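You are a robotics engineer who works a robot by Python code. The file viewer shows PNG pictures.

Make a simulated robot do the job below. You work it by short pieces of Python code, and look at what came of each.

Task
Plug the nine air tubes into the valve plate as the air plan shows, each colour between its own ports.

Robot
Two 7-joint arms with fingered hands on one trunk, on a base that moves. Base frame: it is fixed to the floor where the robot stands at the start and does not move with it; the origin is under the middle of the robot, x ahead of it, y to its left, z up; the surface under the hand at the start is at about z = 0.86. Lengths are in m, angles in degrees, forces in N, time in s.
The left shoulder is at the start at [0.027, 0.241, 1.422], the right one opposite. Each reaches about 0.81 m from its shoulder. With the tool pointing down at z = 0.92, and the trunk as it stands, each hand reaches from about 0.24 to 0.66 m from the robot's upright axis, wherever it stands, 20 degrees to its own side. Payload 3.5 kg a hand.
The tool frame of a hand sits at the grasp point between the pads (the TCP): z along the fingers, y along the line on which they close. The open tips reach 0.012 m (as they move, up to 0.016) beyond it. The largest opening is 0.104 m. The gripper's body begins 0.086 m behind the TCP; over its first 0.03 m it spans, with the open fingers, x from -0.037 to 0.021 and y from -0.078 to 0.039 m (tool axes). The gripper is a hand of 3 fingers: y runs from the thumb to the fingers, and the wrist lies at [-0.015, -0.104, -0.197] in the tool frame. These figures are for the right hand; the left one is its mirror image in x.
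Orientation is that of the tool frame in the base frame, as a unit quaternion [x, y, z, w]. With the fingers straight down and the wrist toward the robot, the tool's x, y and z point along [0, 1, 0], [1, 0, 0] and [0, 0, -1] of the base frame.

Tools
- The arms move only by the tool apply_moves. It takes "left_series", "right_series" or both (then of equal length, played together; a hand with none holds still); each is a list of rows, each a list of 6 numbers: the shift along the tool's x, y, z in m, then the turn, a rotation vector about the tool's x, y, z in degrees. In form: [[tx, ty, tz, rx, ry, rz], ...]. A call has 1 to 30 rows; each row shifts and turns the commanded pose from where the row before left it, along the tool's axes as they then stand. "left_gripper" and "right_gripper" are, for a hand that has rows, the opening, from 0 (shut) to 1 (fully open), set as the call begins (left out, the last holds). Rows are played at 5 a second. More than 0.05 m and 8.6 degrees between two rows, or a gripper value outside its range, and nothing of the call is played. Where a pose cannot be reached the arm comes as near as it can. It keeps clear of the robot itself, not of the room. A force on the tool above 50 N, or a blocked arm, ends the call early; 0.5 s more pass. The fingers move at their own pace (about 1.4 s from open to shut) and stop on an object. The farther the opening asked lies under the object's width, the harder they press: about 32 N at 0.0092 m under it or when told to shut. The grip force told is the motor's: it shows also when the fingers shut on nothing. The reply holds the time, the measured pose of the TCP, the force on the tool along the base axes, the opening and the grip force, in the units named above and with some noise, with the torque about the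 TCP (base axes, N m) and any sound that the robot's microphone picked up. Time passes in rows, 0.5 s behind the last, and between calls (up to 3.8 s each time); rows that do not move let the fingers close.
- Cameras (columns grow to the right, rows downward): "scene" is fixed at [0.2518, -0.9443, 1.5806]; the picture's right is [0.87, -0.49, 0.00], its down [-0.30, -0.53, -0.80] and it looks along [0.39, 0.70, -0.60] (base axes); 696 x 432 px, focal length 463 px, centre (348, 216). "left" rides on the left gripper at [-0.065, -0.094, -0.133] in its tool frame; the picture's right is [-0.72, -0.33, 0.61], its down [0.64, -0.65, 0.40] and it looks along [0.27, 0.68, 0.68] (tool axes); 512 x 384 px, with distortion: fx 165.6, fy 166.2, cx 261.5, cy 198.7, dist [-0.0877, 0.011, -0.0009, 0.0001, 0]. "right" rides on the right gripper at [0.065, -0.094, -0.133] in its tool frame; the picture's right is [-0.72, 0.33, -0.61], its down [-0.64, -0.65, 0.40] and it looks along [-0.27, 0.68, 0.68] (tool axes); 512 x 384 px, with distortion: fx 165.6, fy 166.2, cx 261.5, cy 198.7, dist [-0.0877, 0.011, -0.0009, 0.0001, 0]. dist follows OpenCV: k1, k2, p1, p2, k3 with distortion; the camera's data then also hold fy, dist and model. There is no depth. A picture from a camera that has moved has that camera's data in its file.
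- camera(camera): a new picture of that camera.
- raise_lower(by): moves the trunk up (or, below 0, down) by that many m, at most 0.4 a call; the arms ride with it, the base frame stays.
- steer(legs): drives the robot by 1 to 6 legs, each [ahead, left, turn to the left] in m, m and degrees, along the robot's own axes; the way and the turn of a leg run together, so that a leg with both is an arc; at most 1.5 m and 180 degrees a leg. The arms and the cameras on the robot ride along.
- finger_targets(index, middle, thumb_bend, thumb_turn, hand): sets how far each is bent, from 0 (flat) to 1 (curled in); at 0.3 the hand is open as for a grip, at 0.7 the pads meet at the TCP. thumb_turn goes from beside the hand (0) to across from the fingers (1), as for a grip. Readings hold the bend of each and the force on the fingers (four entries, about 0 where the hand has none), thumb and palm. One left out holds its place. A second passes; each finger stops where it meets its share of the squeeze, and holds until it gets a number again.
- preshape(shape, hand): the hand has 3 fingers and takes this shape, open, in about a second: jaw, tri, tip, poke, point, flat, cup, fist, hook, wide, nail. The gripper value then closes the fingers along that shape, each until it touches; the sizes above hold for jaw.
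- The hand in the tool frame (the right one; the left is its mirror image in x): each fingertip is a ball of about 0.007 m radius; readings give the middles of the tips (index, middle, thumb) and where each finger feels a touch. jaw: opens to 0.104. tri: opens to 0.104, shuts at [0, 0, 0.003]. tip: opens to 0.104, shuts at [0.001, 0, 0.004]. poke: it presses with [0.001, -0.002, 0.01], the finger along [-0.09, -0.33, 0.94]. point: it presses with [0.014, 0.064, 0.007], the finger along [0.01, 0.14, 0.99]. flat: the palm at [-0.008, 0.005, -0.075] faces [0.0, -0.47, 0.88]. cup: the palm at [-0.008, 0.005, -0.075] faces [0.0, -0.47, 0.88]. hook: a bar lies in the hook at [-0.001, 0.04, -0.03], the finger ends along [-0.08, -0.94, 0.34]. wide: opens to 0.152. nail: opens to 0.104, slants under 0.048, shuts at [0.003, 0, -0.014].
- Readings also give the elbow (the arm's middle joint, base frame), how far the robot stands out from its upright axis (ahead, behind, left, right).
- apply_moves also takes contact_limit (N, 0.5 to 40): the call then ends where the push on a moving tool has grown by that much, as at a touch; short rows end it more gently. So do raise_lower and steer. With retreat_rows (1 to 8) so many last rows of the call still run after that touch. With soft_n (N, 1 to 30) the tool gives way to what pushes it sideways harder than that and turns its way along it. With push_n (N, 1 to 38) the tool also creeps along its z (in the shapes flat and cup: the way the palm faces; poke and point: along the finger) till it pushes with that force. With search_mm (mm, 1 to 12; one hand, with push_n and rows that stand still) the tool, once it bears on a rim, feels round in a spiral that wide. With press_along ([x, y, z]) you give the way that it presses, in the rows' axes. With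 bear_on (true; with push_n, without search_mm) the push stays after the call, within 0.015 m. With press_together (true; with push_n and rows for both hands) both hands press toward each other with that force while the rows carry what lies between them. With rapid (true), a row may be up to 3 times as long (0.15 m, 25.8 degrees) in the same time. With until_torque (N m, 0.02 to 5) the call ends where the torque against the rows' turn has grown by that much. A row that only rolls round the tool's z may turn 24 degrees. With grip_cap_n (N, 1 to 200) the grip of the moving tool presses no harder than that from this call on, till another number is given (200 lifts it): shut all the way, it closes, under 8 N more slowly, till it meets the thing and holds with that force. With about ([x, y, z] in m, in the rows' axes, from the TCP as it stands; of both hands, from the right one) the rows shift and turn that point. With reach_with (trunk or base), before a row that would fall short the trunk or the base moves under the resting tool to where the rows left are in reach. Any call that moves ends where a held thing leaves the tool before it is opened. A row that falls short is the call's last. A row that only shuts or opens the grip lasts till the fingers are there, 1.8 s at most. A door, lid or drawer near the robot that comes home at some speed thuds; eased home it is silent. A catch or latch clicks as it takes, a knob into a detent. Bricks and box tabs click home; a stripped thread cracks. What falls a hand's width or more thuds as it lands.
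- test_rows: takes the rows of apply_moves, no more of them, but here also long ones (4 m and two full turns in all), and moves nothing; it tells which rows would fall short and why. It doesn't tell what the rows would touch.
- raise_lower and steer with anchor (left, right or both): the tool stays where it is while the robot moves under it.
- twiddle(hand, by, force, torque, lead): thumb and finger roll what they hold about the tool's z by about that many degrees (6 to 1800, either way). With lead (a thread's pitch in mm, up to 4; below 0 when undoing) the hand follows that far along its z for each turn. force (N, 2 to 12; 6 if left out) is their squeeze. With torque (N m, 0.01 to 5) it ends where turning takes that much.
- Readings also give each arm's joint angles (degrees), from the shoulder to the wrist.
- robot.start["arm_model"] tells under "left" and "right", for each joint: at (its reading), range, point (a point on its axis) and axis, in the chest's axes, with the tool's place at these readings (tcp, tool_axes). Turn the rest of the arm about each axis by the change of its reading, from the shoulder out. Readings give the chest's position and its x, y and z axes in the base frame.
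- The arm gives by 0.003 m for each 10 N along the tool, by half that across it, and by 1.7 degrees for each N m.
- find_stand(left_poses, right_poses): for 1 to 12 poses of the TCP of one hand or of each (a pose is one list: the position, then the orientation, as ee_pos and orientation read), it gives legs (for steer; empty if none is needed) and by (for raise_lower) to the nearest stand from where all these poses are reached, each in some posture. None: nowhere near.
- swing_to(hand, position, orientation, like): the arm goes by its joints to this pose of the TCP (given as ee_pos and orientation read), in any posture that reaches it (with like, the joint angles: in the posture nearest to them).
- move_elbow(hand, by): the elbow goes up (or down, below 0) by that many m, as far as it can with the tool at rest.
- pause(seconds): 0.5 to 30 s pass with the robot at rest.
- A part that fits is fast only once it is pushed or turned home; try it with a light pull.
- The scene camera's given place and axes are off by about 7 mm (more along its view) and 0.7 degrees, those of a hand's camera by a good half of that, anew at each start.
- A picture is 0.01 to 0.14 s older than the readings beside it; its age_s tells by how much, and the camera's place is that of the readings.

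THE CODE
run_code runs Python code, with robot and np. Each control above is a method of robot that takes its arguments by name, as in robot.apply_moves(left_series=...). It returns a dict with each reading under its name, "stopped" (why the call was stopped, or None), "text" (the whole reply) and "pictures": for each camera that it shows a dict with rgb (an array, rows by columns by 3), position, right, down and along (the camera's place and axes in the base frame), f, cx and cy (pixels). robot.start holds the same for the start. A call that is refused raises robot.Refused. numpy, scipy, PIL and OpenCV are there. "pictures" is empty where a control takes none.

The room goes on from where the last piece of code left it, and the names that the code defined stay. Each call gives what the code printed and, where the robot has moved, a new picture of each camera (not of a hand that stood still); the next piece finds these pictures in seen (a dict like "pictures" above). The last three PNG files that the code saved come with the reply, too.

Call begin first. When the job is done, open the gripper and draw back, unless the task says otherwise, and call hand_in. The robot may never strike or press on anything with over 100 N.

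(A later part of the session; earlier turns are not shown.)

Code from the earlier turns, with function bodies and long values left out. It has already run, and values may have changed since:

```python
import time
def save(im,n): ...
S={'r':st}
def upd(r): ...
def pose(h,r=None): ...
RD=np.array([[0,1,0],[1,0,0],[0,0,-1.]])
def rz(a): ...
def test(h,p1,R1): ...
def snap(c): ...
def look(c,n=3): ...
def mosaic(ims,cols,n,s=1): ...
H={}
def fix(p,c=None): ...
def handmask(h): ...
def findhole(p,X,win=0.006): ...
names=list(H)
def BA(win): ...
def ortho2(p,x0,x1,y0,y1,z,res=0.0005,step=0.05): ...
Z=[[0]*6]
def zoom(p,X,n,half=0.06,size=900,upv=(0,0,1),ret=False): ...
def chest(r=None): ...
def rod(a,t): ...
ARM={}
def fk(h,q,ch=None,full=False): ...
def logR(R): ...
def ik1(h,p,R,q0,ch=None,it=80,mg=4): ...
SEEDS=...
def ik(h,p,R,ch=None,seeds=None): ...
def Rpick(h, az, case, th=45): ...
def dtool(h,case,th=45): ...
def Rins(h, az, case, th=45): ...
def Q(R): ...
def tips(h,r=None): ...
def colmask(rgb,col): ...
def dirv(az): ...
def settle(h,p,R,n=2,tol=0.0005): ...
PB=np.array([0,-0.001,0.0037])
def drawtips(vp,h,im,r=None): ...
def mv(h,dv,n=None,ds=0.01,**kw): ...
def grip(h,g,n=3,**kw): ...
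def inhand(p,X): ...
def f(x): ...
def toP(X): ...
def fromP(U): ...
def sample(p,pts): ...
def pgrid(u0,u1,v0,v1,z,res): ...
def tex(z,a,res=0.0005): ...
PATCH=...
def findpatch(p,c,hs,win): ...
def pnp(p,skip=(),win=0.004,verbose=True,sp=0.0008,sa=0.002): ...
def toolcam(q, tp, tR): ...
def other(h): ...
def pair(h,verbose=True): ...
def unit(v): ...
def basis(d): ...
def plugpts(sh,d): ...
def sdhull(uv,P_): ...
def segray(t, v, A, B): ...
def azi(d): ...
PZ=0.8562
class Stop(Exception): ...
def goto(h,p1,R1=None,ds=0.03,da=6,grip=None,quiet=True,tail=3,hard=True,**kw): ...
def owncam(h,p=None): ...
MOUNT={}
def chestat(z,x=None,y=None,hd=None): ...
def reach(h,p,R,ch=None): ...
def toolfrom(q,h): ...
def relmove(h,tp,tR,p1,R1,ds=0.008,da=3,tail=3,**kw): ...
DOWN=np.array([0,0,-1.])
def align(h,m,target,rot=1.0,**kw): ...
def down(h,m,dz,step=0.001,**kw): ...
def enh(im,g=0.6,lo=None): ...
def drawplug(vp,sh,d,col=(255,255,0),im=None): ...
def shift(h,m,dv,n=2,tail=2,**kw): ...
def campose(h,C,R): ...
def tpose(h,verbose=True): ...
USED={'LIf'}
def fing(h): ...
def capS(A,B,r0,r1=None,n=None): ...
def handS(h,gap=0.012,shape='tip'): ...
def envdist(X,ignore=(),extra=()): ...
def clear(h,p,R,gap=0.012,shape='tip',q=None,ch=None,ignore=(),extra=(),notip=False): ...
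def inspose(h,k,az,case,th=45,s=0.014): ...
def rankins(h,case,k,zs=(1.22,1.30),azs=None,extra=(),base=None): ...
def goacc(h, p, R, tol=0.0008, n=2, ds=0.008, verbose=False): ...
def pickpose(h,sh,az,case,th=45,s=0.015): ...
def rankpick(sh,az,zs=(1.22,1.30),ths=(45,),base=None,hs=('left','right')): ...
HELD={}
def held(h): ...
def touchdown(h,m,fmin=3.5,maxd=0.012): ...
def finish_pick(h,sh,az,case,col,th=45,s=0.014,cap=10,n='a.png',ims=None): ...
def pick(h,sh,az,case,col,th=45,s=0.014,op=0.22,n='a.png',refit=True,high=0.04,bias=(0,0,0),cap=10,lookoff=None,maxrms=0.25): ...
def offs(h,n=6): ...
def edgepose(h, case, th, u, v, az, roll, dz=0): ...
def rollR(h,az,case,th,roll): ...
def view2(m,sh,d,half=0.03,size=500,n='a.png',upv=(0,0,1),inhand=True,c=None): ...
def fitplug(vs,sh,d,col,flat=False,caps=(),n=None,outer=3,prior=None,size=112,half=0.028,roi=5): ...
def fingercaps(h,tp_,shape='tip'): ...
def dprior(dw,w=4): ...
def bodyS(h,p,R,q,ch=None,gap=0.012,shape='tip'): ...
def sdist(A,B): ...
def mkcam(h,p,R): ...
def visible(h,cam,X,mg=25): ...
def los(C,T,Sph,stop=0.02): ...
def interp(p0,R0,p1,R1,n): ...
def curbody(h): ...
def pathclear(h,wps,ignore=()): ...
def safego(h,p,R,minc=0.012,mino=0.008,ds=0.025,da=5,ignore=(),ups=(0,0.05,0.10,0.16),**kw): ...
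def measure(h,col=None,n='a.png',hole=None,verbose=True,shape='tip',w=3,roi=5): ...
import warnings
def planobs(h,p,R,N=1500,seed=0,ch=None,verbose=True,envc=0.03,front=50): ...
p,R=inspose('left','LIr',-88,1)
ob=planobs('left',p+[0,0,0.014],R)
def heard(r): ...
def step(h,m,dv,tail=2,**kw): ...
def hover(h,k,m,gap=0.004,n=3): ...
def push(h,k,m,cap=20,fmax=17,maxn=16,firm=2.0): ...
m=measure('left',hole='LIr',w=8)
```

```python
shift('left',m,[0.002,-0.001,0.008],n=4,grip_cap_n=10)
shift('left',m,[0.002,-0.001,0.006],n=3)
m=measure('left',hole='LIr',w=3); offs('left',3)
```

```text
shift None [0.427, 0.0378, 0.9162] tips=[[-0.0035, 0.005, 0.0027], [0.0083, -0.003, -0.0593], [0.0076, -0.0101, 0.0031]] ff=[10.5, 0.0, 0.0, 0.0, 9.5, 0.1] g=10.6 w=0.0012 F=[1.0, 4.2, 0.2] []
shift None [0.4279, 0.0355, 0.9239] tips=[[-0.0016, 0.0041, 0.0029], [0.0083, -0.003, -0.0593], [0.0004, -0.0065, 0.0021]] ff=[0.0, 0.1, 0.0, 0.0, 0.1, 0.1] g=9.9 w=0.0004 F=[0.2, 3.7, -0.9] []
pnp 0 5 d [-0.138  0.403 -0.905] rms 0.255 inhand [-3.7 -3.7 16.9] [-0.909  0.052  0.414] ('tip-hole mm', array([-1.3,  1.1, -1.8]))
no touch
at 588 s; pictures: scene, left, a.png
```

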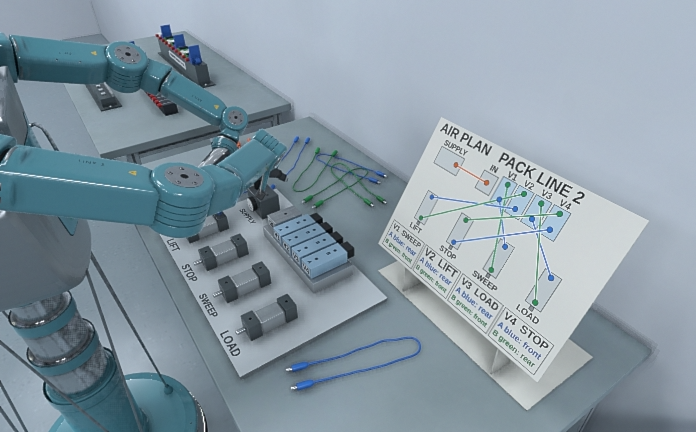

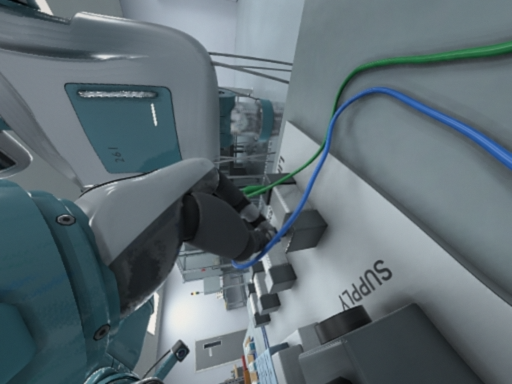

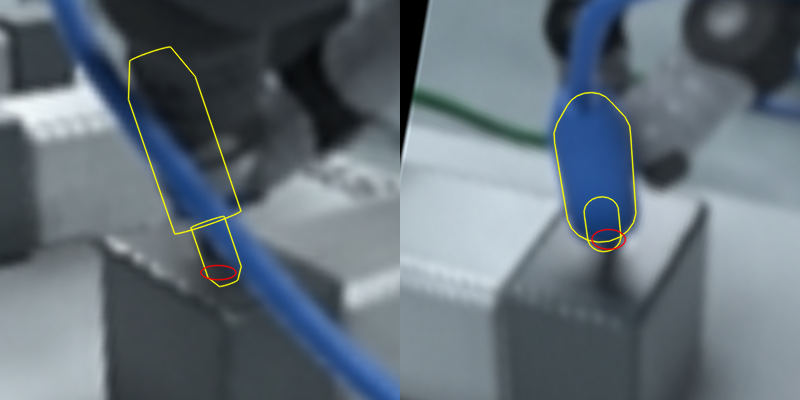

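```python
shift('left',m,[0,0.004,0.0],n=2,left_gripper=0.22,grip_cap_n=200,tail=3)
a=look('left'); b=look('right'); qa,_=pnp(a); qb,_=pnp(b)
mosaic([zoom(q,H['LIr']+[0,0,0.015],None,0.045,500)['rgb'] for q in(qa,qb)],2,'a.png')
```

```text
shift None [0.4287, 0.036, 0.9237] tips=[[0.0001, 0.0184, 0.0041], [0.0087, -0.0046, -0.0483], [0.0, -0.0195, 0.0029]] ff=[0.0, 0.1, 0.0, 0.1, 0.1, 0.0] g=0.1 w=0.0233 F=[-0.8, -0.6, -0.8] []
pnp: few 2
pnp right 6/6 res 0.13 tcp shift mm [-0.42  1.18 -0.27] rot [ 0.14 -0.04 -0.03]
at 589 s; pictures: scene, left, a.png
```

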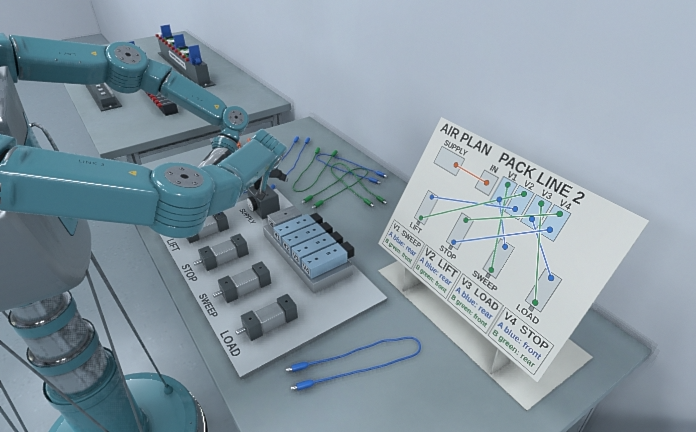

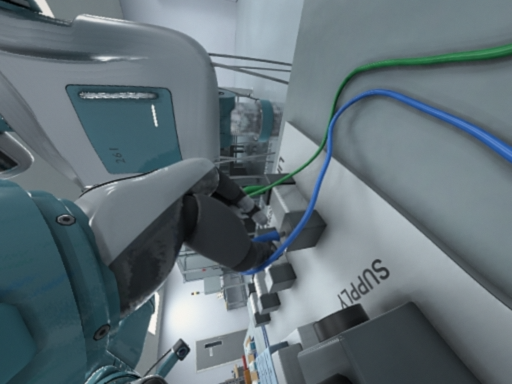

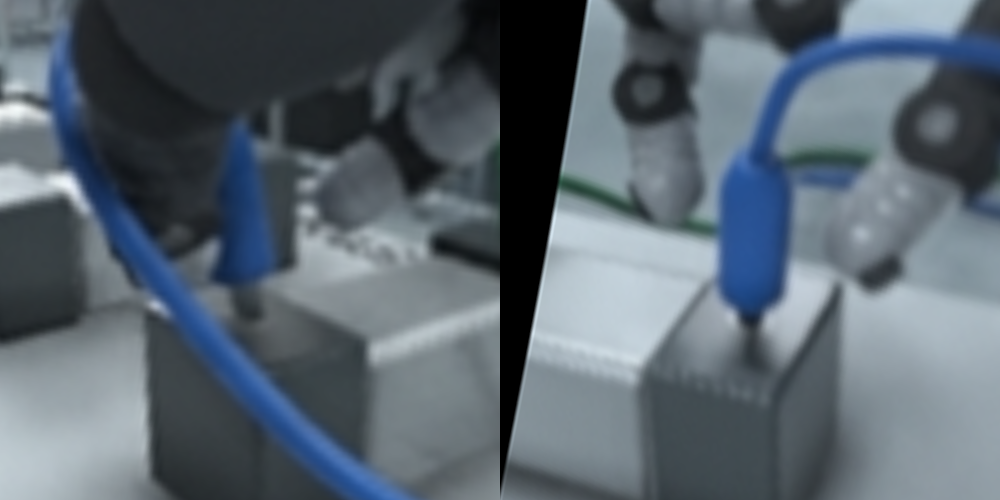

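```python
def fitstand(k,col,views,z0=0.005):
    sh,d,rms,ims=fitplug(views,H[k]+[0,0,z0],DOWN,col,prior=lambda s,d_:np.r_[np.repeat((s+d_*((s[2]-H[k][2]+0.002)/-d_[2])-H[k])[:2]*300,9),np.repeat(d_-DOWN,9)*1.0],roi=7)
    print('standing: gap %.1f mm d'%((sh[2]-H[k][2])*1e3),np.round(d,3),'rms %.2f'%rms); return sh,d,ims
def seat(h,k,yaw,gap=0.006,lean=(0,0),cap=15,col='b',fmax=21,s=0.021,op=0.27,n='a.png'):
    RT=rz(yaw)@RD
    if S['r'][h+'_shape']!='tri': upd(robot.preshape(shape='tri',hand=h))
    grip(h,op,grip_cap_n=200)
    tgt=H[k]+[lean[0],lean[1],gap+s+0.003]-RT@[0,0.001,0]
    safego(h,tgt+[0,0,0.065],RT,minc=0.008)
    m=tpose(h); relmove(h,m['tp'],m['tR'],tgt+[0,0,0.012],RT)
    m=goacc(h,tgt,RT,tol=0.0009,n=3); m=tpose(h,False); print('at',np.round((m['tp']-tgt)*1e3,1),S['r'][h+'_finger forces'])
    ims=[zoom(m['qa'],H[k]+[0,0,0.02],None,0.035,400)['rgb']]
    r=grip(h,0.0,6,grip_cap_n=cap); print(fing(h))
    ax=H[k]-RT@[0,0.001,0]; hist=[]; ok=False
    for i in range(14):
        m=tpose(h,False); e=(m['tp']-ax)
        if i==0: ims.append(zoom(m['qa'],H[k]+[0,0,0.02],None,0.035,400)['rgb'])
        F=np.array(r[h+'_force']); hist.append('%s F%s'%(np.round(e*1e3,1).tolist(),np.round(F,1).tolist()))
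        if any('snap' in x for x in heard(r)): ok=True; break
        if r['stopped'] or F[2]>fmax or e[2]<0.0145: break
        lat=-0.5*e[:2]*(np.linalg.norm(e[:2])>0.0008)*(m['qa']['npnp']>=4)+0.0001*F[:2]*(np.linalg.norm(F[:2])>2)
        r=step(h,m,np.r_[np.clip(lat,-0.0015,0.0015),-0.0025],tail=1)
    print(' | '.join(hist)); print('SNAP' if ok else 'no snap',fing(h))
    ims.append(zoom(m['qa'],H[k]+[0,0,0.02],None,0.035,400)['rgb']); mosaic(ims,3,n)
    F=S['r'][h+'_force'][2]
    step(h,m,[0,0,min(0.008,max(0,F-2)*0.00045)],tail=1)
    grip(h,op,4,grip_cap_n=200)
    shift(h,m,[0,0,0.06],n=5,tail=1)
    if ok: USED.add(k); SEATED.add(k)
    return ok
SEATED={'LIf'}
goto('left',pose('left')[0]+[0,0.03,0.02],ds=0.008)
goto('left',pose('left')[0]+[0,0.03,0.05],ds=0.015)
a=look('left'); b=look('right'); qa,_=pnp(a); qb,_=pnp(b)
sh,d,ims=fitstand('LIr','b',[qa,qb]); mosaic(ims,2,'b.png'); USED.add('LIr')
```

```text
pnp left 7/9 res 0.08 tcp shift mm [ 0.41  1.5  -0.58] rot [ 0.01 -0.08 -0.02]
pnp right 5/6 res 0.09 tcp shift mm [-0.34  1.15 -0.23] rot [ 0.13 -0.05 -0.05]
standing: gap 8.5 mm d [-0.148  0.072 -0.986] rms 0.13
at 592 s; pictures: scene, left, b.png
```

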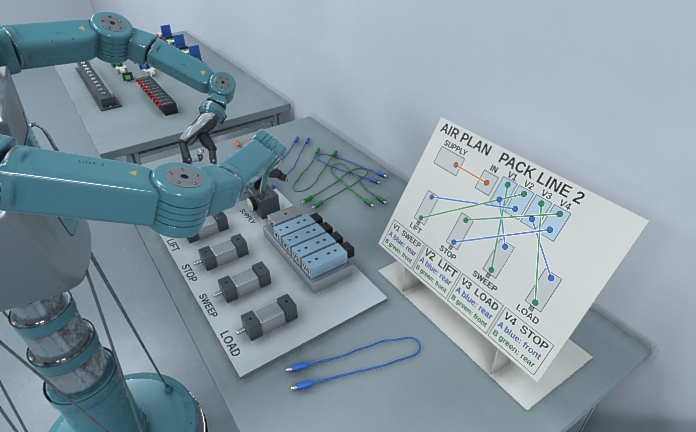

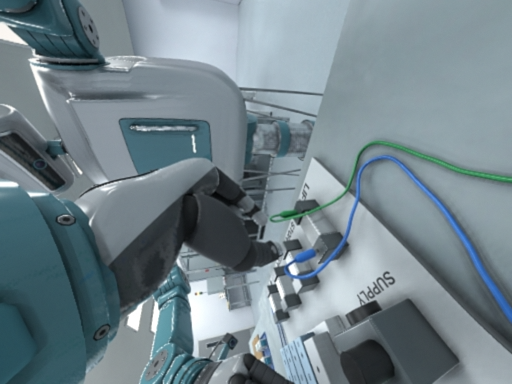

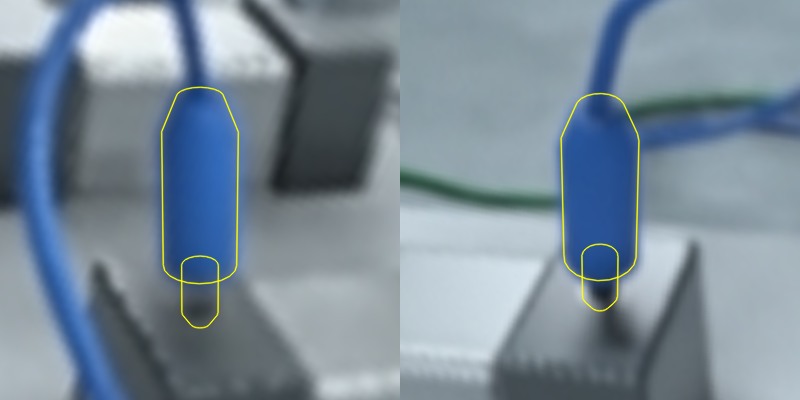

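```python
def seat(h,k,yaw,gap=0.006,lean=(0,0),cap=15,fmax=21,s=0.020,op=0.27,n='a.png'):
    RT=rz(yaw)@RD
    if S['r'][h+'_shape']!='tri': upd(robot.preshape(shape='tri',hand=h))
    grip(h,op,grip_cap_n=200)
    tgt=H[k]+[lean[0],lean[1],gap+s+0.003]-RT@[0,0.001,0]
    safego(h,tgt+[0,0,0.065],RT,minc=0.008)
    m=tpose(h); relmove(h,m['tp'],m['tR'],tgt+[0,0,0.012],RT)
    m=goacc(h,tgt,RT,tol=0.0009,n=3); m=tpose(h,False); print('at',np.round((m['tp']-tgt)*1e3,1),S['r'][h+'_finger forces'])
    ims=[zoom(m['qa'],H[k]+[0,0,0.02],None,0.035,400)['rgb']]
    r=grip(h,0.0,6,grip_cap_n=8); print(fing(h))
    ax=H[k]-RT@[0,0.001,0]; hist=[]; ok=False; ns=0
    for i in range(18):
        m=tpose(h,False); e=(m['tp']-ax)
        if i==0: ims.append(zoom(m['qa'],H[k]+[0,0,0.02],None,0.035,400)['rgb'])
        F=np.array(r[h+'_force']); hist.append('%s F%s'%(np.round(e*1e3,1).tolist(),np.round(F,1).tolist()))
        if any('snap' in x for x in heard(r)): ok=True; break
        if r['stopped'] or F[2]>fmax or e[2]<0.0135: break
        el=np.linalg.norm(e[:2])
        lat=-0.6*e[:2]*(el>0.0008)*(m['qa']['npnp']>=4)+0.0001*F[:2]*(np.linalg.norm(F[:2])>2)
        dz=-0.0025
        if el>0.0016 and ns<3 and F[2]<3: dz=-0.0003; ns+=1
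        r=step(h,m,np.r_[np.clip(lat,-0.002,0.002),dz],tail=1,**({'grip_cap_n':cap,h+'_gripper':0.0} if i==0 else {}))
    print(' | '.join(hist)); print('SNAP' if ok else 'no snap',fing(h))
    ims.append(zoom(m['qa'],H[k]+[0,0,0.02],None,0.035,400)['rgb']); mosaic(ims,3,n)
    F=S['r'][h+'_force'][2]
    step(h,m,[0,0,min(0.008,max(0,F-2)*0.00045)],tail=1)
    grip(h,op,4,grip_cap_n=200)
    shift(h,m,[0,0,0.06],n=5,tail=1)
    if ok: USED.add(k); SEATED.add(k)
    return ok
safego('right',pose('right')[0]+[-0.02,-0.15,0.08],Rpick('right',10,2))
ok=seat('left','LIr',-75,gap=0.008,lean=(0.004,-0.002))
```

```text
pnp left 18/18 res 0.10 tcp shift mm [-0.5   0.81  0.12] rot [-0.02  0.02 -0.07]
at [-0.7 -0.   0.4] [0.0, 0.0, 0.1, 0.0, 0.0, 0.0]
tips=[[-0.009, 0.0077, 0.0047], [0.0088, 0.0088, 0.0044], [0.0003, -0.0109, 0.0031]] ff=[4.9, 4.9, 0.1, 0.0, 7.6, 0.0] g=8.1 w=0.0033 F=[-0.4, 0.1, 0.0]
[3.3, -1.9, 31.4] F[-0.4, 0.1, 0.0] | [1.7, -1.0, 31.4] F[0.6, -0.2, -0.7] | [0.3, -0.2, 31.6] F[1.5, -0.4, 0.0] | [0.8, -0.5, 30.0] F[1.0, -0.5, 4.2] | [0.1, -0.5, 28.3] F[0.2, -0.1, 5.8] | [-0.0, -0.8, 27.7] F[-0.9, -1.3, 10.8] | [0.1, -1.3, 26.8] F[-0.8, -0.3, 14.4] | [-0.3, -1.1, 25.7] F[-1.4, -0.7, 17.4] | [-0.5, -1.0, 24.7] F[-3.2, -0.9, 20.7] | [-0.8, -0.1, 20.8] F[-3.3, -1.2, 18.8]
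SNAP tips=[[-0.0078, 0.0062, 0.0044], [0.0103, 0.0066, 0.003], [-0.0014, -0.01, 0.0027]] ff=[15.4, 12.5, 0.0, 0.0, 16.8, 0.1] g=14.4 w=0.0025 F=[-3.3, -1.2, 18.8]
shift None [0.4312, 0.0331, 0.9801] tips=[[-0.0075, 0.0209, 0.0032], [0.009, 0.0212, 0.0045], [-0.0002, -0.0223, 0.0032]] ff=[0.0, 0.1, 0.0, 0.1, 0.1, 0.0] g=0.0 w=0.0285 F=[-0.7, -0.4, -0.1] []
at 617 s; pictures: scene, right, left, a.png
```

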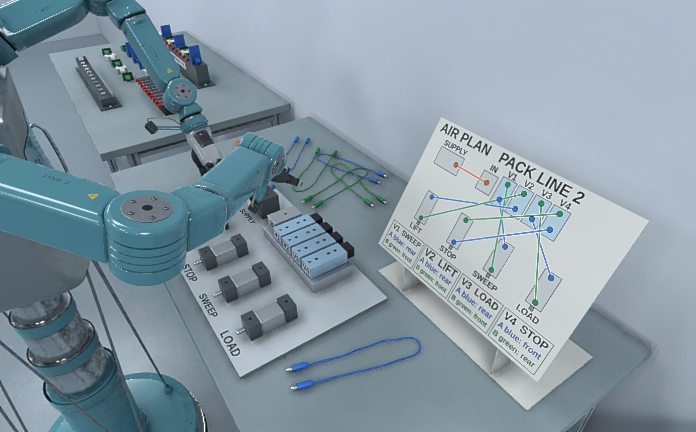

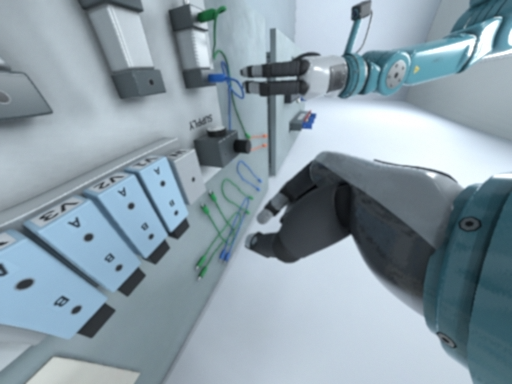

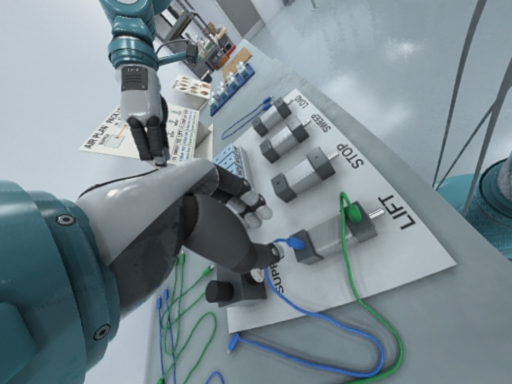

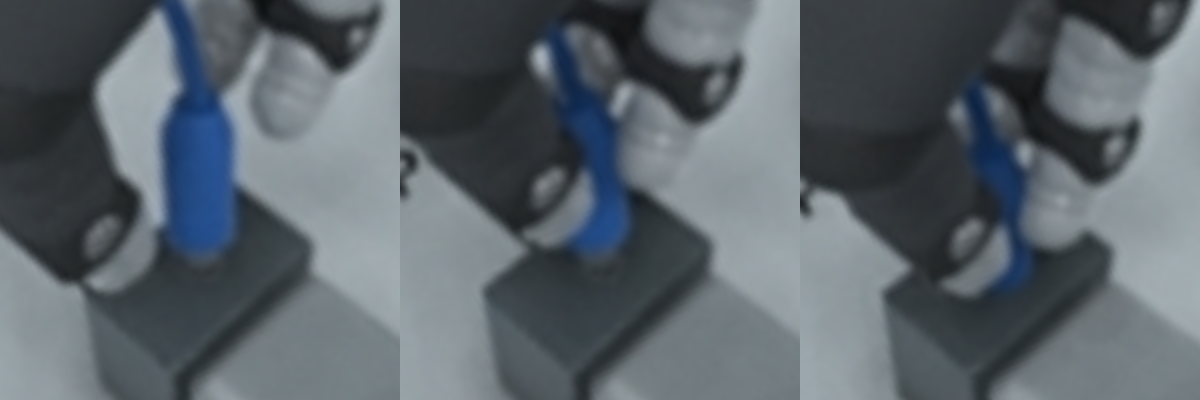

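```python
upd(robot.preshape(shape='tip',hand='left')); grip('left',0.2)
safego('left',[0.56,0.24,0.92],rz(-35)@RD)
a=look('left'); qa,_=pnp(a); b=look('right'); qb,_=pnp(b)
sh,d,ims=fitstand('LIr','b',[qa,qb],0.0); mosaic(ims,2,'b.png')
save(ortho2(qa,0.34,0.66,0.06,0.34,0.856,0.0004,0.02),'a.png')
```

```text
no path [(0, np.float64(0.032), 0.143, np.float64(0.06), 'LIr'), (0, np.float64(0.039), 0.145, np.float64(0.1), 'LIr'), (0.05, np.float64(0.059), 0.122, np.float64(0.077), 'table'), (0.1, np.float64(0.059), 0.121, np.float64(0.041), 'table'), (0.16, np.float64(0.059), 0.121, np.float64(0.016), 'table')]
Traceback (most recent call last):
  File "code81", line 3, in <module>
    safego('left',[0.56,0.24,0.92],rz(-35)@RD)
    ~~~~~~^^^^^^^^^^^^^^^^^^^^^^^^^^^^^^^^^^^^
  File "code71", line 33, in safego
    print('no path',best); raise Stop('no path')
                           ^^^^^^^^^^^^^^^^^^^^^
Stop: no path
at 620 s; pictures: scene, left
```

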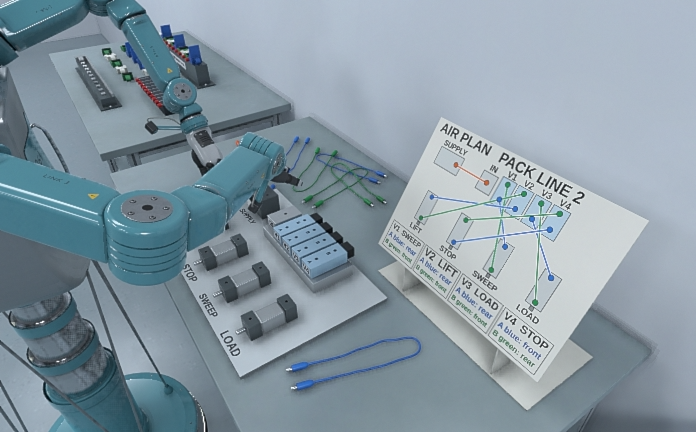

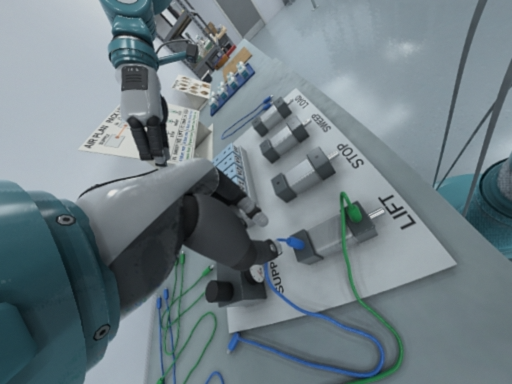

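```python
print(S['r']['left_joint angles'],S['r']['right_joint angles'],chest())
print(test('left',[0.56,0.24,0.92],rz(-35)@RD))
p0,R0=pose('left'); q=np.array(S['r']['left_joint angles'])
for p,R in interp(p0,R0,np.array([0.56,0.24,0.92]),rz(-35)@RD,8):
    q,e,m_=ik1('left',p,R,q,None,16,mg=1); print(np.round(q),round(e,4))
```

```text
[115.8, 12.8, -147.1, 102.1, 11.3, 4.6, 92.9] [75.6, 48.5, -83.6, 95.0, 95.2, -29.8, -80.1] (array([0.0229, 0.0003, 1.3033]), array([[ 0.998,  0.   ,  0.063],
       [ 0.   ,  1.   ,  0.   ],
       [-0.063,  0.   ,  0.998]]))
every row is in reach
left fingertips at the last pose, as now bent (base frame): [[0.573, 0.229, 0.916], [0.561, 0.249, 0.967], [0.545, 0.249, 0.917]]
[ 115.   16. -146.  101.   10.    3.   94.] 0.0222
[ 114.   19. -146.  100.    9.    3.   96.] 0.0328
[ 113.   22. -146.   98.    8.    2.   97.] 0.042
[ 111.   25. -146.   96.    8.    2.   99.] 0.0497
[ 110.   27. -146.   93.    7.    2.  101.] 0.0557
[ 109.   29. -146.   89.    6.    2.  104.] 0.0598
[ 107.   30. -146.   85.    4.    3.  108.] 0.0616
[ 105.   31. -146.   80.    1.    4.  114.] 0.0602
at 620 s; pictures: scene
```

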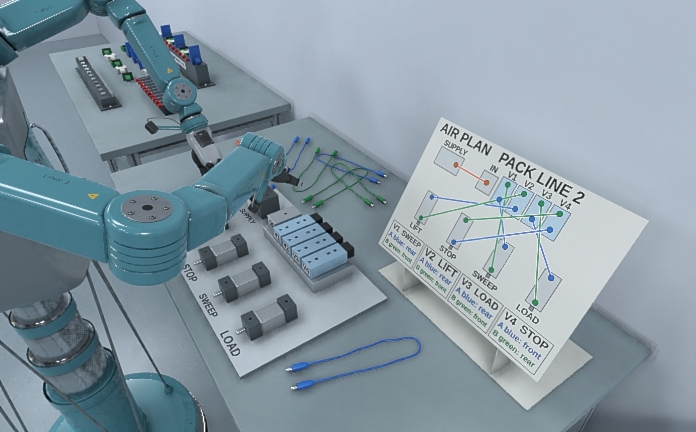

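```python
def ik1(h,p,R,q0,ch=None,it=80,mg=4):
    ch=ch or chest(); m=ARM[h]; lo=m['rng'][:,0]+mg; hi=m['rng'][:,1]-mg; mid=(lo+hi)/2; hw=(hi-lo)/2; q=np.clip(np.array(q0,float),lo,hi)
    for k in range(it):
        pp,RR,pts,axs=fk(h,q,ch,True)
        e=np.r_[p-pp,0.2*logR(R@RR.T)]
        J=np.r_[np.cross(axs,pp-pts).T,0.2*axs.T]
        g=-((q-mid)/hw)**5*0.15 if k<it-10 else np.zeros(7)
        for _ in range(2):
            Ji=J.T@np.linalg.inv(J@J.T+(1e-5+0.02*e@e)*np.eye(6))
            dq=Ji@e+(np.eye(7)-Ji@J)@g
            b=((q<=lo+1e-6)&(dq<0))|((q>=hi-1e-6)&(dq>0))
            if not b.any(): break
            J[:,b]=0; g[b]=0
        n=np.abs(dq).max()
        if n>0.3: dq*=0.3/n
        q=np.clip(q+np.degrees(dq),lo,hi)
        if n<2e-4 and k>3: break
    pp,RR=fk(h,q,ch)
    return q,np.linalg.norm(np.r_[p-pp,0.2*logR(R@RR.T)]),np.min(np.minimum(q-m['rng'][:,0],m['rng'][:,1]-q))
def elbow(h,zt=None):
    z=S['r'][h+'_elbow'][2]; zt=zt or S['r']['chest position'][2]-0.13
    if z>zt+0.03:
        r=upd(robot.move_elbow(hand=h,by=float(max(zt-z,-0.3)))); print('elbow',h,r['stopped'],r[h+'_elbow'],r[h+'_joint angles'])
goto('left',pose('left')[0]+[0,0.03,0.03])
elbow('left'); elbow('right')
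safego('left',[0.56,0.24,0.92],rz(-35)@RD)
a=look('left'); qa,_=pnp(a); b=look('right'); qb,_=pnp(b)
sh,d,ims=fitstand('LIr','b',[qa,qb],0.0); mosaic(ims,2,'b.png')
save(ortho2(qa,0.34,0.66,0.06,0.34,0.856,0.0004,0.02),'a.png')
```

```text
elbow left None [0.2707, 0.405, 1.1858] [64.8, 38.0, -71.4, 106.4, -103.2, 59.9, 166.7]
elbow right None [0.2365, -0.4297, 1.1726] [56.3, 43.5, -55.6, 94.9, 82.7, -45.0, -80.8]
pnp left 6/7 res 0.06 tcp shift mm [-0.28  0.77  0.42] rot [-0.06 -0.06 -0.19]
pnp right 19/20 res 0.07 tcp shift mm [ 0.73  0.89 -0.56] rot [ 0.17 -0.13 -0.04]
standing: gap -0.1 mm d [-0.046  0.008 -0.999] rms 0.15
at 628 s; pictures: scene, left, b.png, a.png
```

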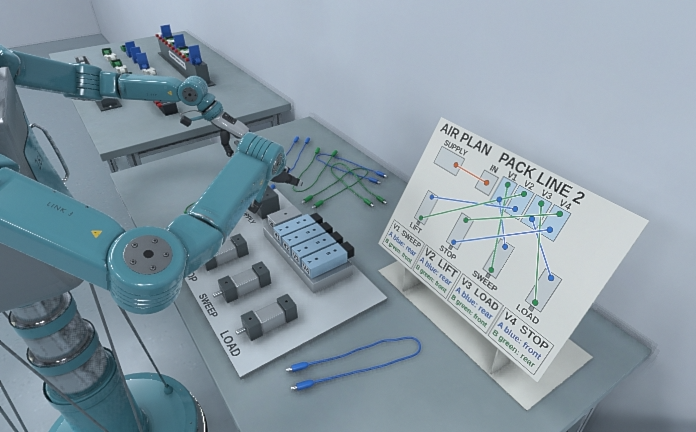

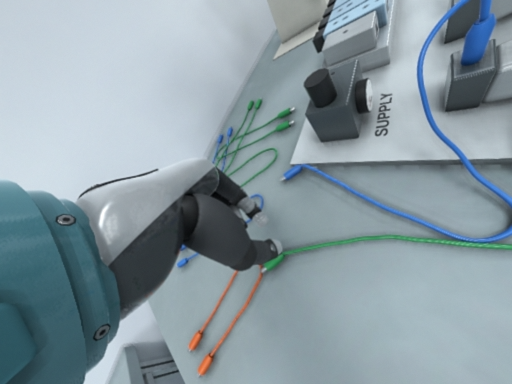

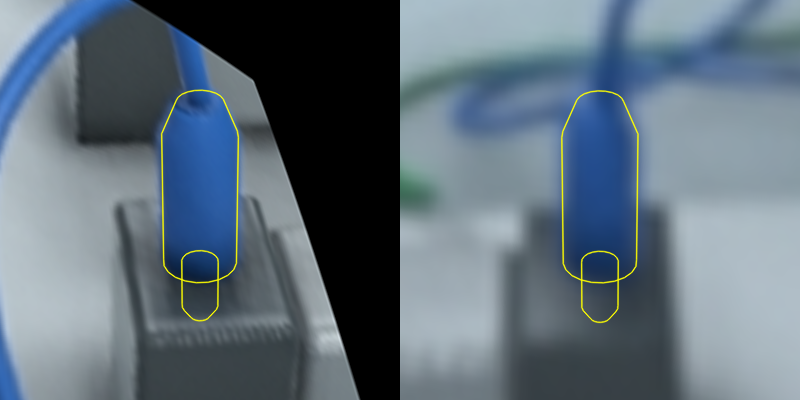

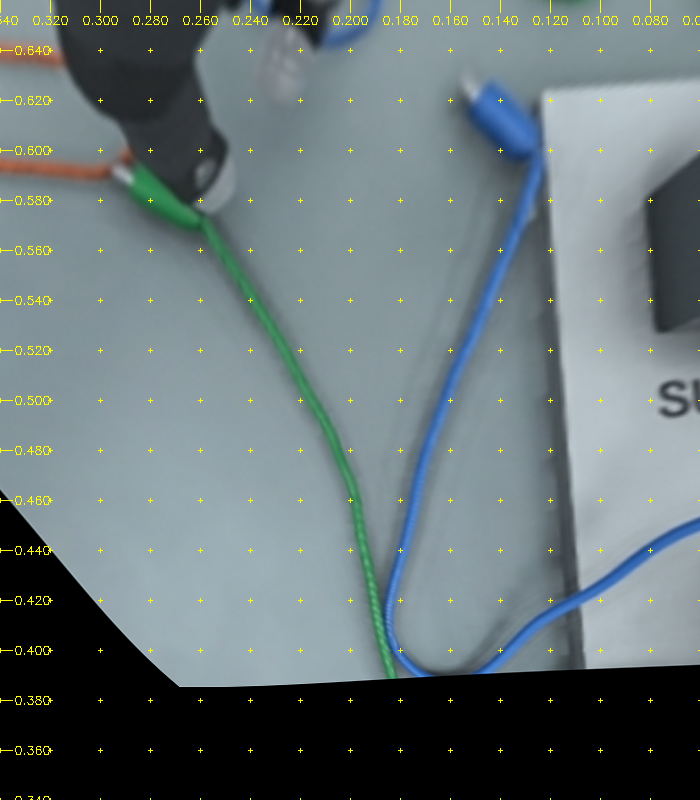

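```python
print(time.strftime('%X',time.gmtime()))
sb,db,rms,i1=fitplug([qa],[0.622,0.147,PZ],dirv(42),'b',flat=True); print(sb,azi(db),rms)
def home(h,p=None,R=None):
    sg=1 if h=='left' else -1; b=S['r']['robot x, y, heading']; Rb=rz(b[2])
    p=np.array([b[0],b[1],0])+Rb@np.array([0.50,0.26*sg,1.10]) if p is None else np.array(p,float); R=Rb@Rins(h,-90*sg,2,60) if R is None else R
    safego(h,p,R)
    q=S['r'][h+'_joint angles']
    if q[5]>0:
        r=upd(robot.swing_to(hand=h,position=[float(x) for x in p],orientation=Q(R),like=[40,40,-35,110,50,-65,35])); print('swing',r['stopped'],r[h+'_joint angles'])
    elbow(h)
home('left',[0.48,0.30,1.14]); print(S['r']['left_joint angles'])
```

```text
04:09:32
[0.62   0.1483 0.8562] 44.973963580955 0.13465458985647472
no path [(0, np.float64(0.083), 0.331, np.float64(0.04), 'table'), (0, np.float64(0.086), 0.317, np.float64(0.04), 'table'), (0.05, np.float64(0.086), 0.317, np.float64(0.063), 'table'), (0.1, np.float64(0.085), 0.317, np.float64(0.085), 'table'), (0.16, np.float64(0.084), 0.317, np.float64(0.107), 'table')]
Traceback (most recent call last):
  File "code84", line 12, in <module>
    home('left',[0.48,0.30,1.14]); print(S['r']['left_joint angles'])
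    ~~~~^^^^^^^^^^^^^^^^^^^^^^^^^
  File "code84", line 7, in home
    safego(h,p,R)
    ~~~~~~^^^^^^^
  File "code71", line 33, in safego
    print('no path',best); raise Stop('no path')
                           ^^^^^^^^^^^^^^^^^^^^^
Stop: no path
at 628 s; pictures: none, as the robot has not moved
```

```python
def home(h,p=None,R=None):
    sg=1 if h=='left' else -1; b=S['r']['robot x, y, heading']; Rb=rz(b[2])
    p=np.array([b[0],b[1],0])+Rb@np.array([0.50,0.26*sg,1.10]) if p is None else np.array(p,float); R=Rb@Rins(h,-90*sg,2,60) if R is None else R
    q=S['r'][h+'_joint angles']
    if q[5]>0:
        p0,R0=pose(h)
        if p0[2]<1.10: goto(h,np.r_[p0[:2],1.13],R0,hard=False)
        r=upd(robot.swing_to(hand=h,position=[float(x) for x in np.r_[p[:2],max(p[2],1.13)]],orientation=Q(R),like=[40,40,-35,110,50,-65,35])); print('swing',r['stopped'],r[h+'_joint angles'])
    safego(h,p,R)
    elbow(h)
home('left',[0.48,0.30,1.14]); print(S['r']['left_joint angles'])
def relocate(h,sh,az,col,to,az2,s=0.012,flip=None,op=0.2,shape='tip',lift=0.012,via=(),bias=(0,0,0),n='a.png'):
    # upright pinch; carry low; set down with the shoulder at 'to' pointing az2
    sh=np.array(sh,float)
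    yaw=az-90 if flip is None else az+flip
    R=rz(yaw)@RD; p=np.r_[sh[:2],0.8587]+bias-s*dirv(az)-R@PB
    if S['r'][h+'_shape']!=shape: upd(robot.preshape(shape=shape,hand=h))
    grip(h,op,grip_cap_n=200)
    safego(h,p+[0,0,0.04],R)
    m=tpose(h); relmove(h,m['tp'],m['tR'],p+[0,0,0.015],R)
    m=tpose(h,False); relmove(h,m['tp'],m['tR'],p+[0,0,0.006],R,tail=2,ds=0.004)
    ok=touchdown(h,m,maxd=0.014); m=tpose(h,False); print('touch',ok,np.round((m['tp']-p)*1e3,1),S['r'][h+'_finger forces'])
    ims=[drawplug(zoom(m['qa'],p,None,0.035,400),sh,dirv(az))]; mosaic(ims,1,n)
    if m['tp'][2]-p[2]>0.004 or not ok: raise Stop('stopped high')
    grip(h,0.0,8,grip_cap_n=5); mv(h,[0,0,lift+0.003],ds=0.004); grip(h,0.0,2,grip_cap_n=8); print(fing(h))
    if not held(h): raise Stop('not held')
    if to is None: return
    R2=rz(yaw+az2-az)@RD; p2=np.r_[to[:2],0.8587]-s*dirv(az2)-R2@PB
    for v in via: goto(h,v[0],v[1],ds=0.012,da=4,tail=0)
    goto(h,p2+[0,0,lift],R2,ds=0.012,da=4)
    m=tpose(h,False); shift(h,m,[0,0,p2[2]+0.001-m['tp'][2]],n=4)
    grip(h,op+0.04,4,grip_cap_n=200); mv(h,[0,0,0.04])
relocate('left',sb,azi(db),'b',np.array([0.56,0.185]),10,s=0.006,op=0.19,bias=(-0.001,0.001,0))
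a=look('left'); qa,_=pnp(a)
```

```text
swing None [31.9, 60.3, -9.9, 111.6, 76.3, -72.2, 37.5]
[31.8, 60.3, -9.9, 111.4, 76.3, -72.1, 37.3]
pnp left 13/14 res 0.09 tcp shift mm [-0.93  0.01  0.63] rot [-0.03 -0.01 -0.09]
touch True [ 0.4 -0.4  0.3] [0.8, 0.0, 0.0, 0.0, 3.2, 0.1]
tips=[[-0.0009, 0.0099, 0.0041], [0.0091, -0.0018, -0.0583], [0.0002, -0.0114, 0.0033]] ff=[8.7, 0.1, 0.0, 0.0, 8.0, 0.0] g=8.2 w=0.0058 F=[-0.5, -0.2, -0.5]
shift None [0.5536, 0.1814, 0.863] tips=[[-0.0009, 0.0099, 0.0041], [0.0091, -0.0018, -0.0583], [0.0002, -0.0114, 0.0033]] ff=[8.8, 0.1, 0.0, 0.0, 8.2, 0.0] g=7.9 w=0.0061 F=[-0.8, -0.7, 0.2] []
pnp left 13/13 res 0.08 tcp shift mm [-0.13  2.25  0.61] rot [0.03 0.   0.  ]
at 657 s; pictures: scene, left, a.png
```

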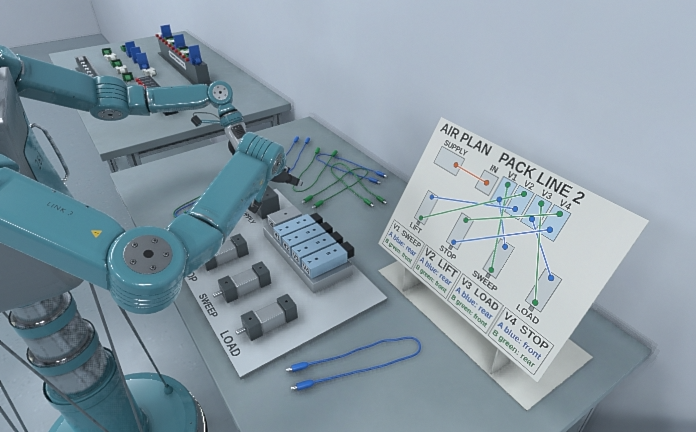

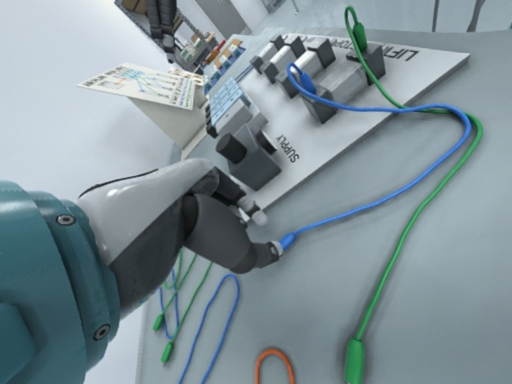

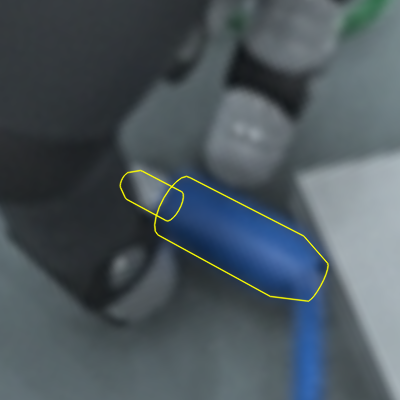

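```python
p,R=inspose('left','V2A',-90,2); print(clear('left',p,R,notip=True),reach('left',p,R)); ob=planobs('left',p+[0,0,0.014],R)
safego('right',[0.50,-0.36,1.06],Rpick('right',10,2,30))
p,R=pickpose('left',np.array([0.56,0.185,PZ]),10,2); safego('left',p+[0.02,0,0.06],R)
pick('left',[0.56,0.185,PZ],10,2,'b',s=0.015,cap=8); offs('left',4)
```

```text
(20.2, 'f', 'valves') 16
obs score 0.198 av 80 el 38 D 0.117 nf 12 vis 1.0 margin 53 [ 0.6919 -0.2126  0.9833] 601
pnp: few 2
refit [0.5735 0.1861 0.8562] 18.5 rms 0.11
Traceback (most recent call last):
  File "code86", line 5, in <module>
    pick('left',[0.56,0.185,PZ],10,2,'b',s=0.015,cap=8); offs('left',4)
    ~~~~^^^^^^^^^^^^^^^^^^^^^^^^^^^^^^^^^^^^^^^^^^^^^^^
  File "code61", line 26, in pick
    if rms>maxrms or np.linalg.norm(s2-sh)>0.012: mosaic(ims,1,n); raise Stop('bad fit')
                                                                   ^^^^^^^^^^^^^^^^^^^^^
Stop: bad fit
at 664 s; pictures: scene, right, left, a.png
```

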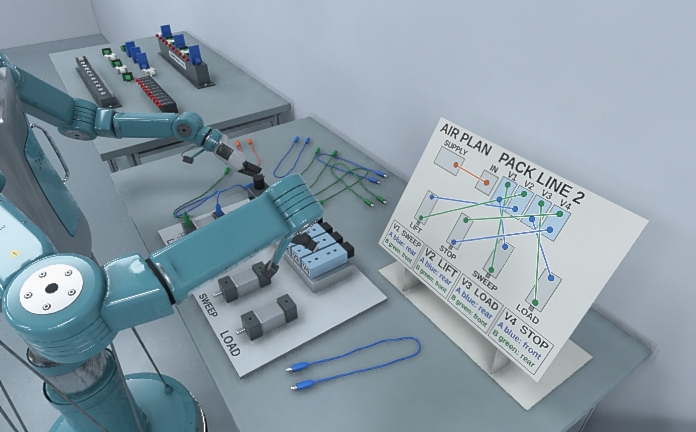

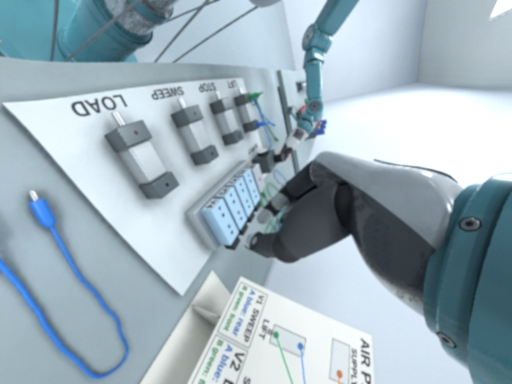

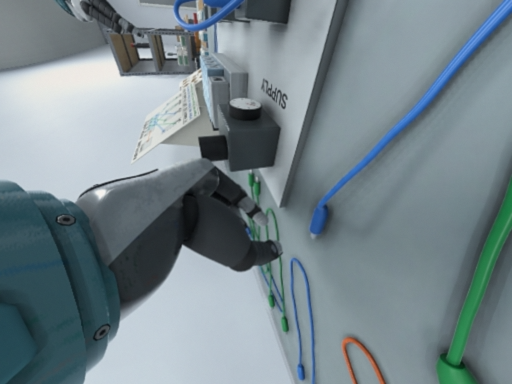

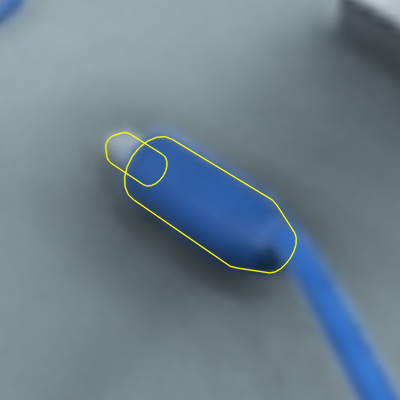

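```python
pick('left',[0.5735,0.1861,PZ],18.5,2,'b',s=0.016,cap=8); offs('left',4)
```

```text
pnp: few 2
refit [0.5724 0.1861 0.8562] 17.7 rms 0.14
touch True err mm [ 0.7  1.4 -1.9] ee [0.7 0.5 0.2] [1.1, 0.1, 0.0, 0.0, 2.3, 0.1] [[-0.0026, 0.0209, 0.0128], None, [-0.0024, -0.0217, 0.0118]]
closed [8.9, 0.0, 0.0, 0.0, 4.7, 0.0] [0.5, -0.5, 4.1]
tips=[[-0.0008, 0.0101, 0.003], [0.0084, -0.0034, -0.0543], [-0.0005, -0.014, 0.0032]] ff=[4.0, 0.0, 0.1, 0.1, 4.1, 0.0] g=3.2 w=0.008 F=[-0.1, -0.6, 0.1]
contact offset mm (index,thumb) [0.6 1. ] plug offset ~1.6 gap 24.1 Tn [3.3 3.6] Cn [2.7 2.6] Ty [ 5.1 -7.9] [4.1, 0.0, 0.0, 0.0, 3.9, 0.0]
at 678 s; pictures: scene, left, a.png
```

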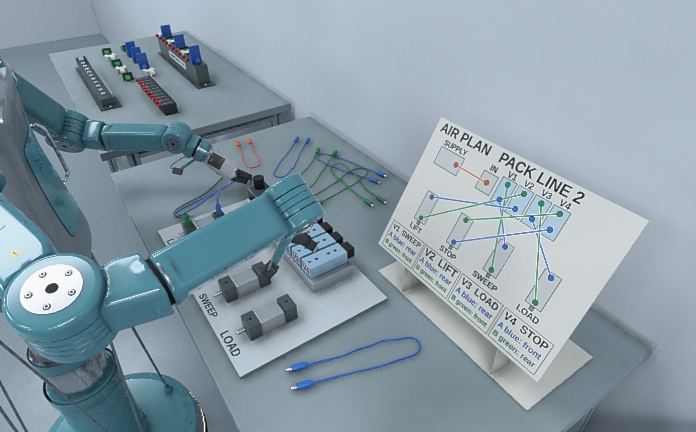

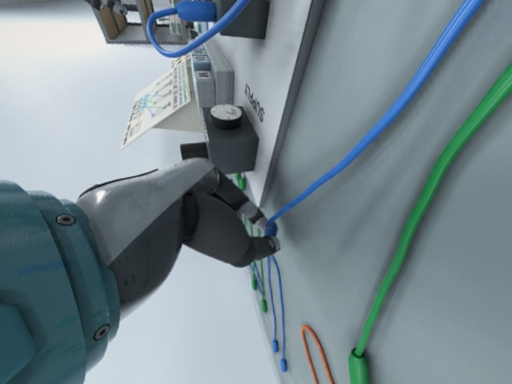

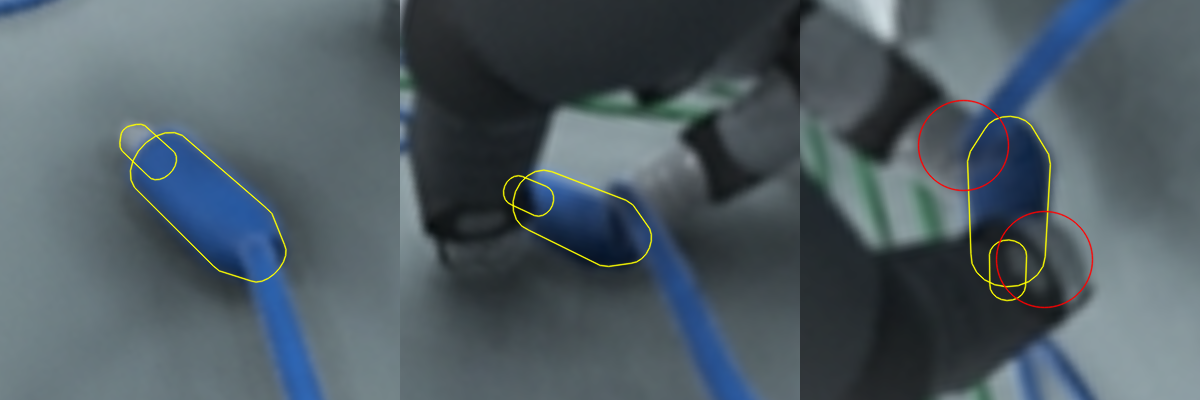

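```python
def carry(h,wps,ds=0.012,da=4):
    for p,R in wps:
        ce,co,er,what=pathclear(h,[(np.array(p,float),R)])
        if ce<0.002 or co<0.005 or er>0.004: print('carry blocked',ce,co,er,what); raise Stop('blocked')
        goto(h,p,R,ds=ds,da=da,tail=1)
        if not held(h): raise Stop('lost')
    print('carried',S['r'][h+'_finger forces'],S['r'][h+'_force'])
def approach(h,k,az,ob=None,via=()):
    c=HELD[h]; p,R=inspose(h,k,az,c['case'],c['th'],0.015)
    ob=ob or planobs(h,p+[0,0,0.014],R)
    carry(h,list(via)+[(p+[0,0,0.05],R),(p+[0,0,0.027],R)])
    safego(other(h),ob[0],ob[1])
    m=measure(h,hole=k)
    return m
RI=Rins('left',-90,2)
m=approach('left','V2A',-90,via=[([0.54,0.18,0.93],pose('left')[1]),([0.50,0.15,0.99],RI),([0.50,-0.05,0.995],RI),([0.52,-0.16,0.99],RI)])
```

```text
obs score 0.198 av 80 el 38 D 0.117 nf 12 vis 1.0 margin 54 [ 0.6919 -0.2126  0.9843] 605
carried [4.2, 0.0, 0.0, 0.0, 4.0, 0.0] [0.5, 0.0, -0.1]
pnp 9 9 d [ 0.033 -0.245 -0.969] rms 0.208 inhand [ 4.1 -1.7 18.2] [0.515 0.038 0.856] ('tip-hole mm', array([ 0.3, -9.1, 19.1]))
at 697 s; pictures: scene, right, left, a.png
```

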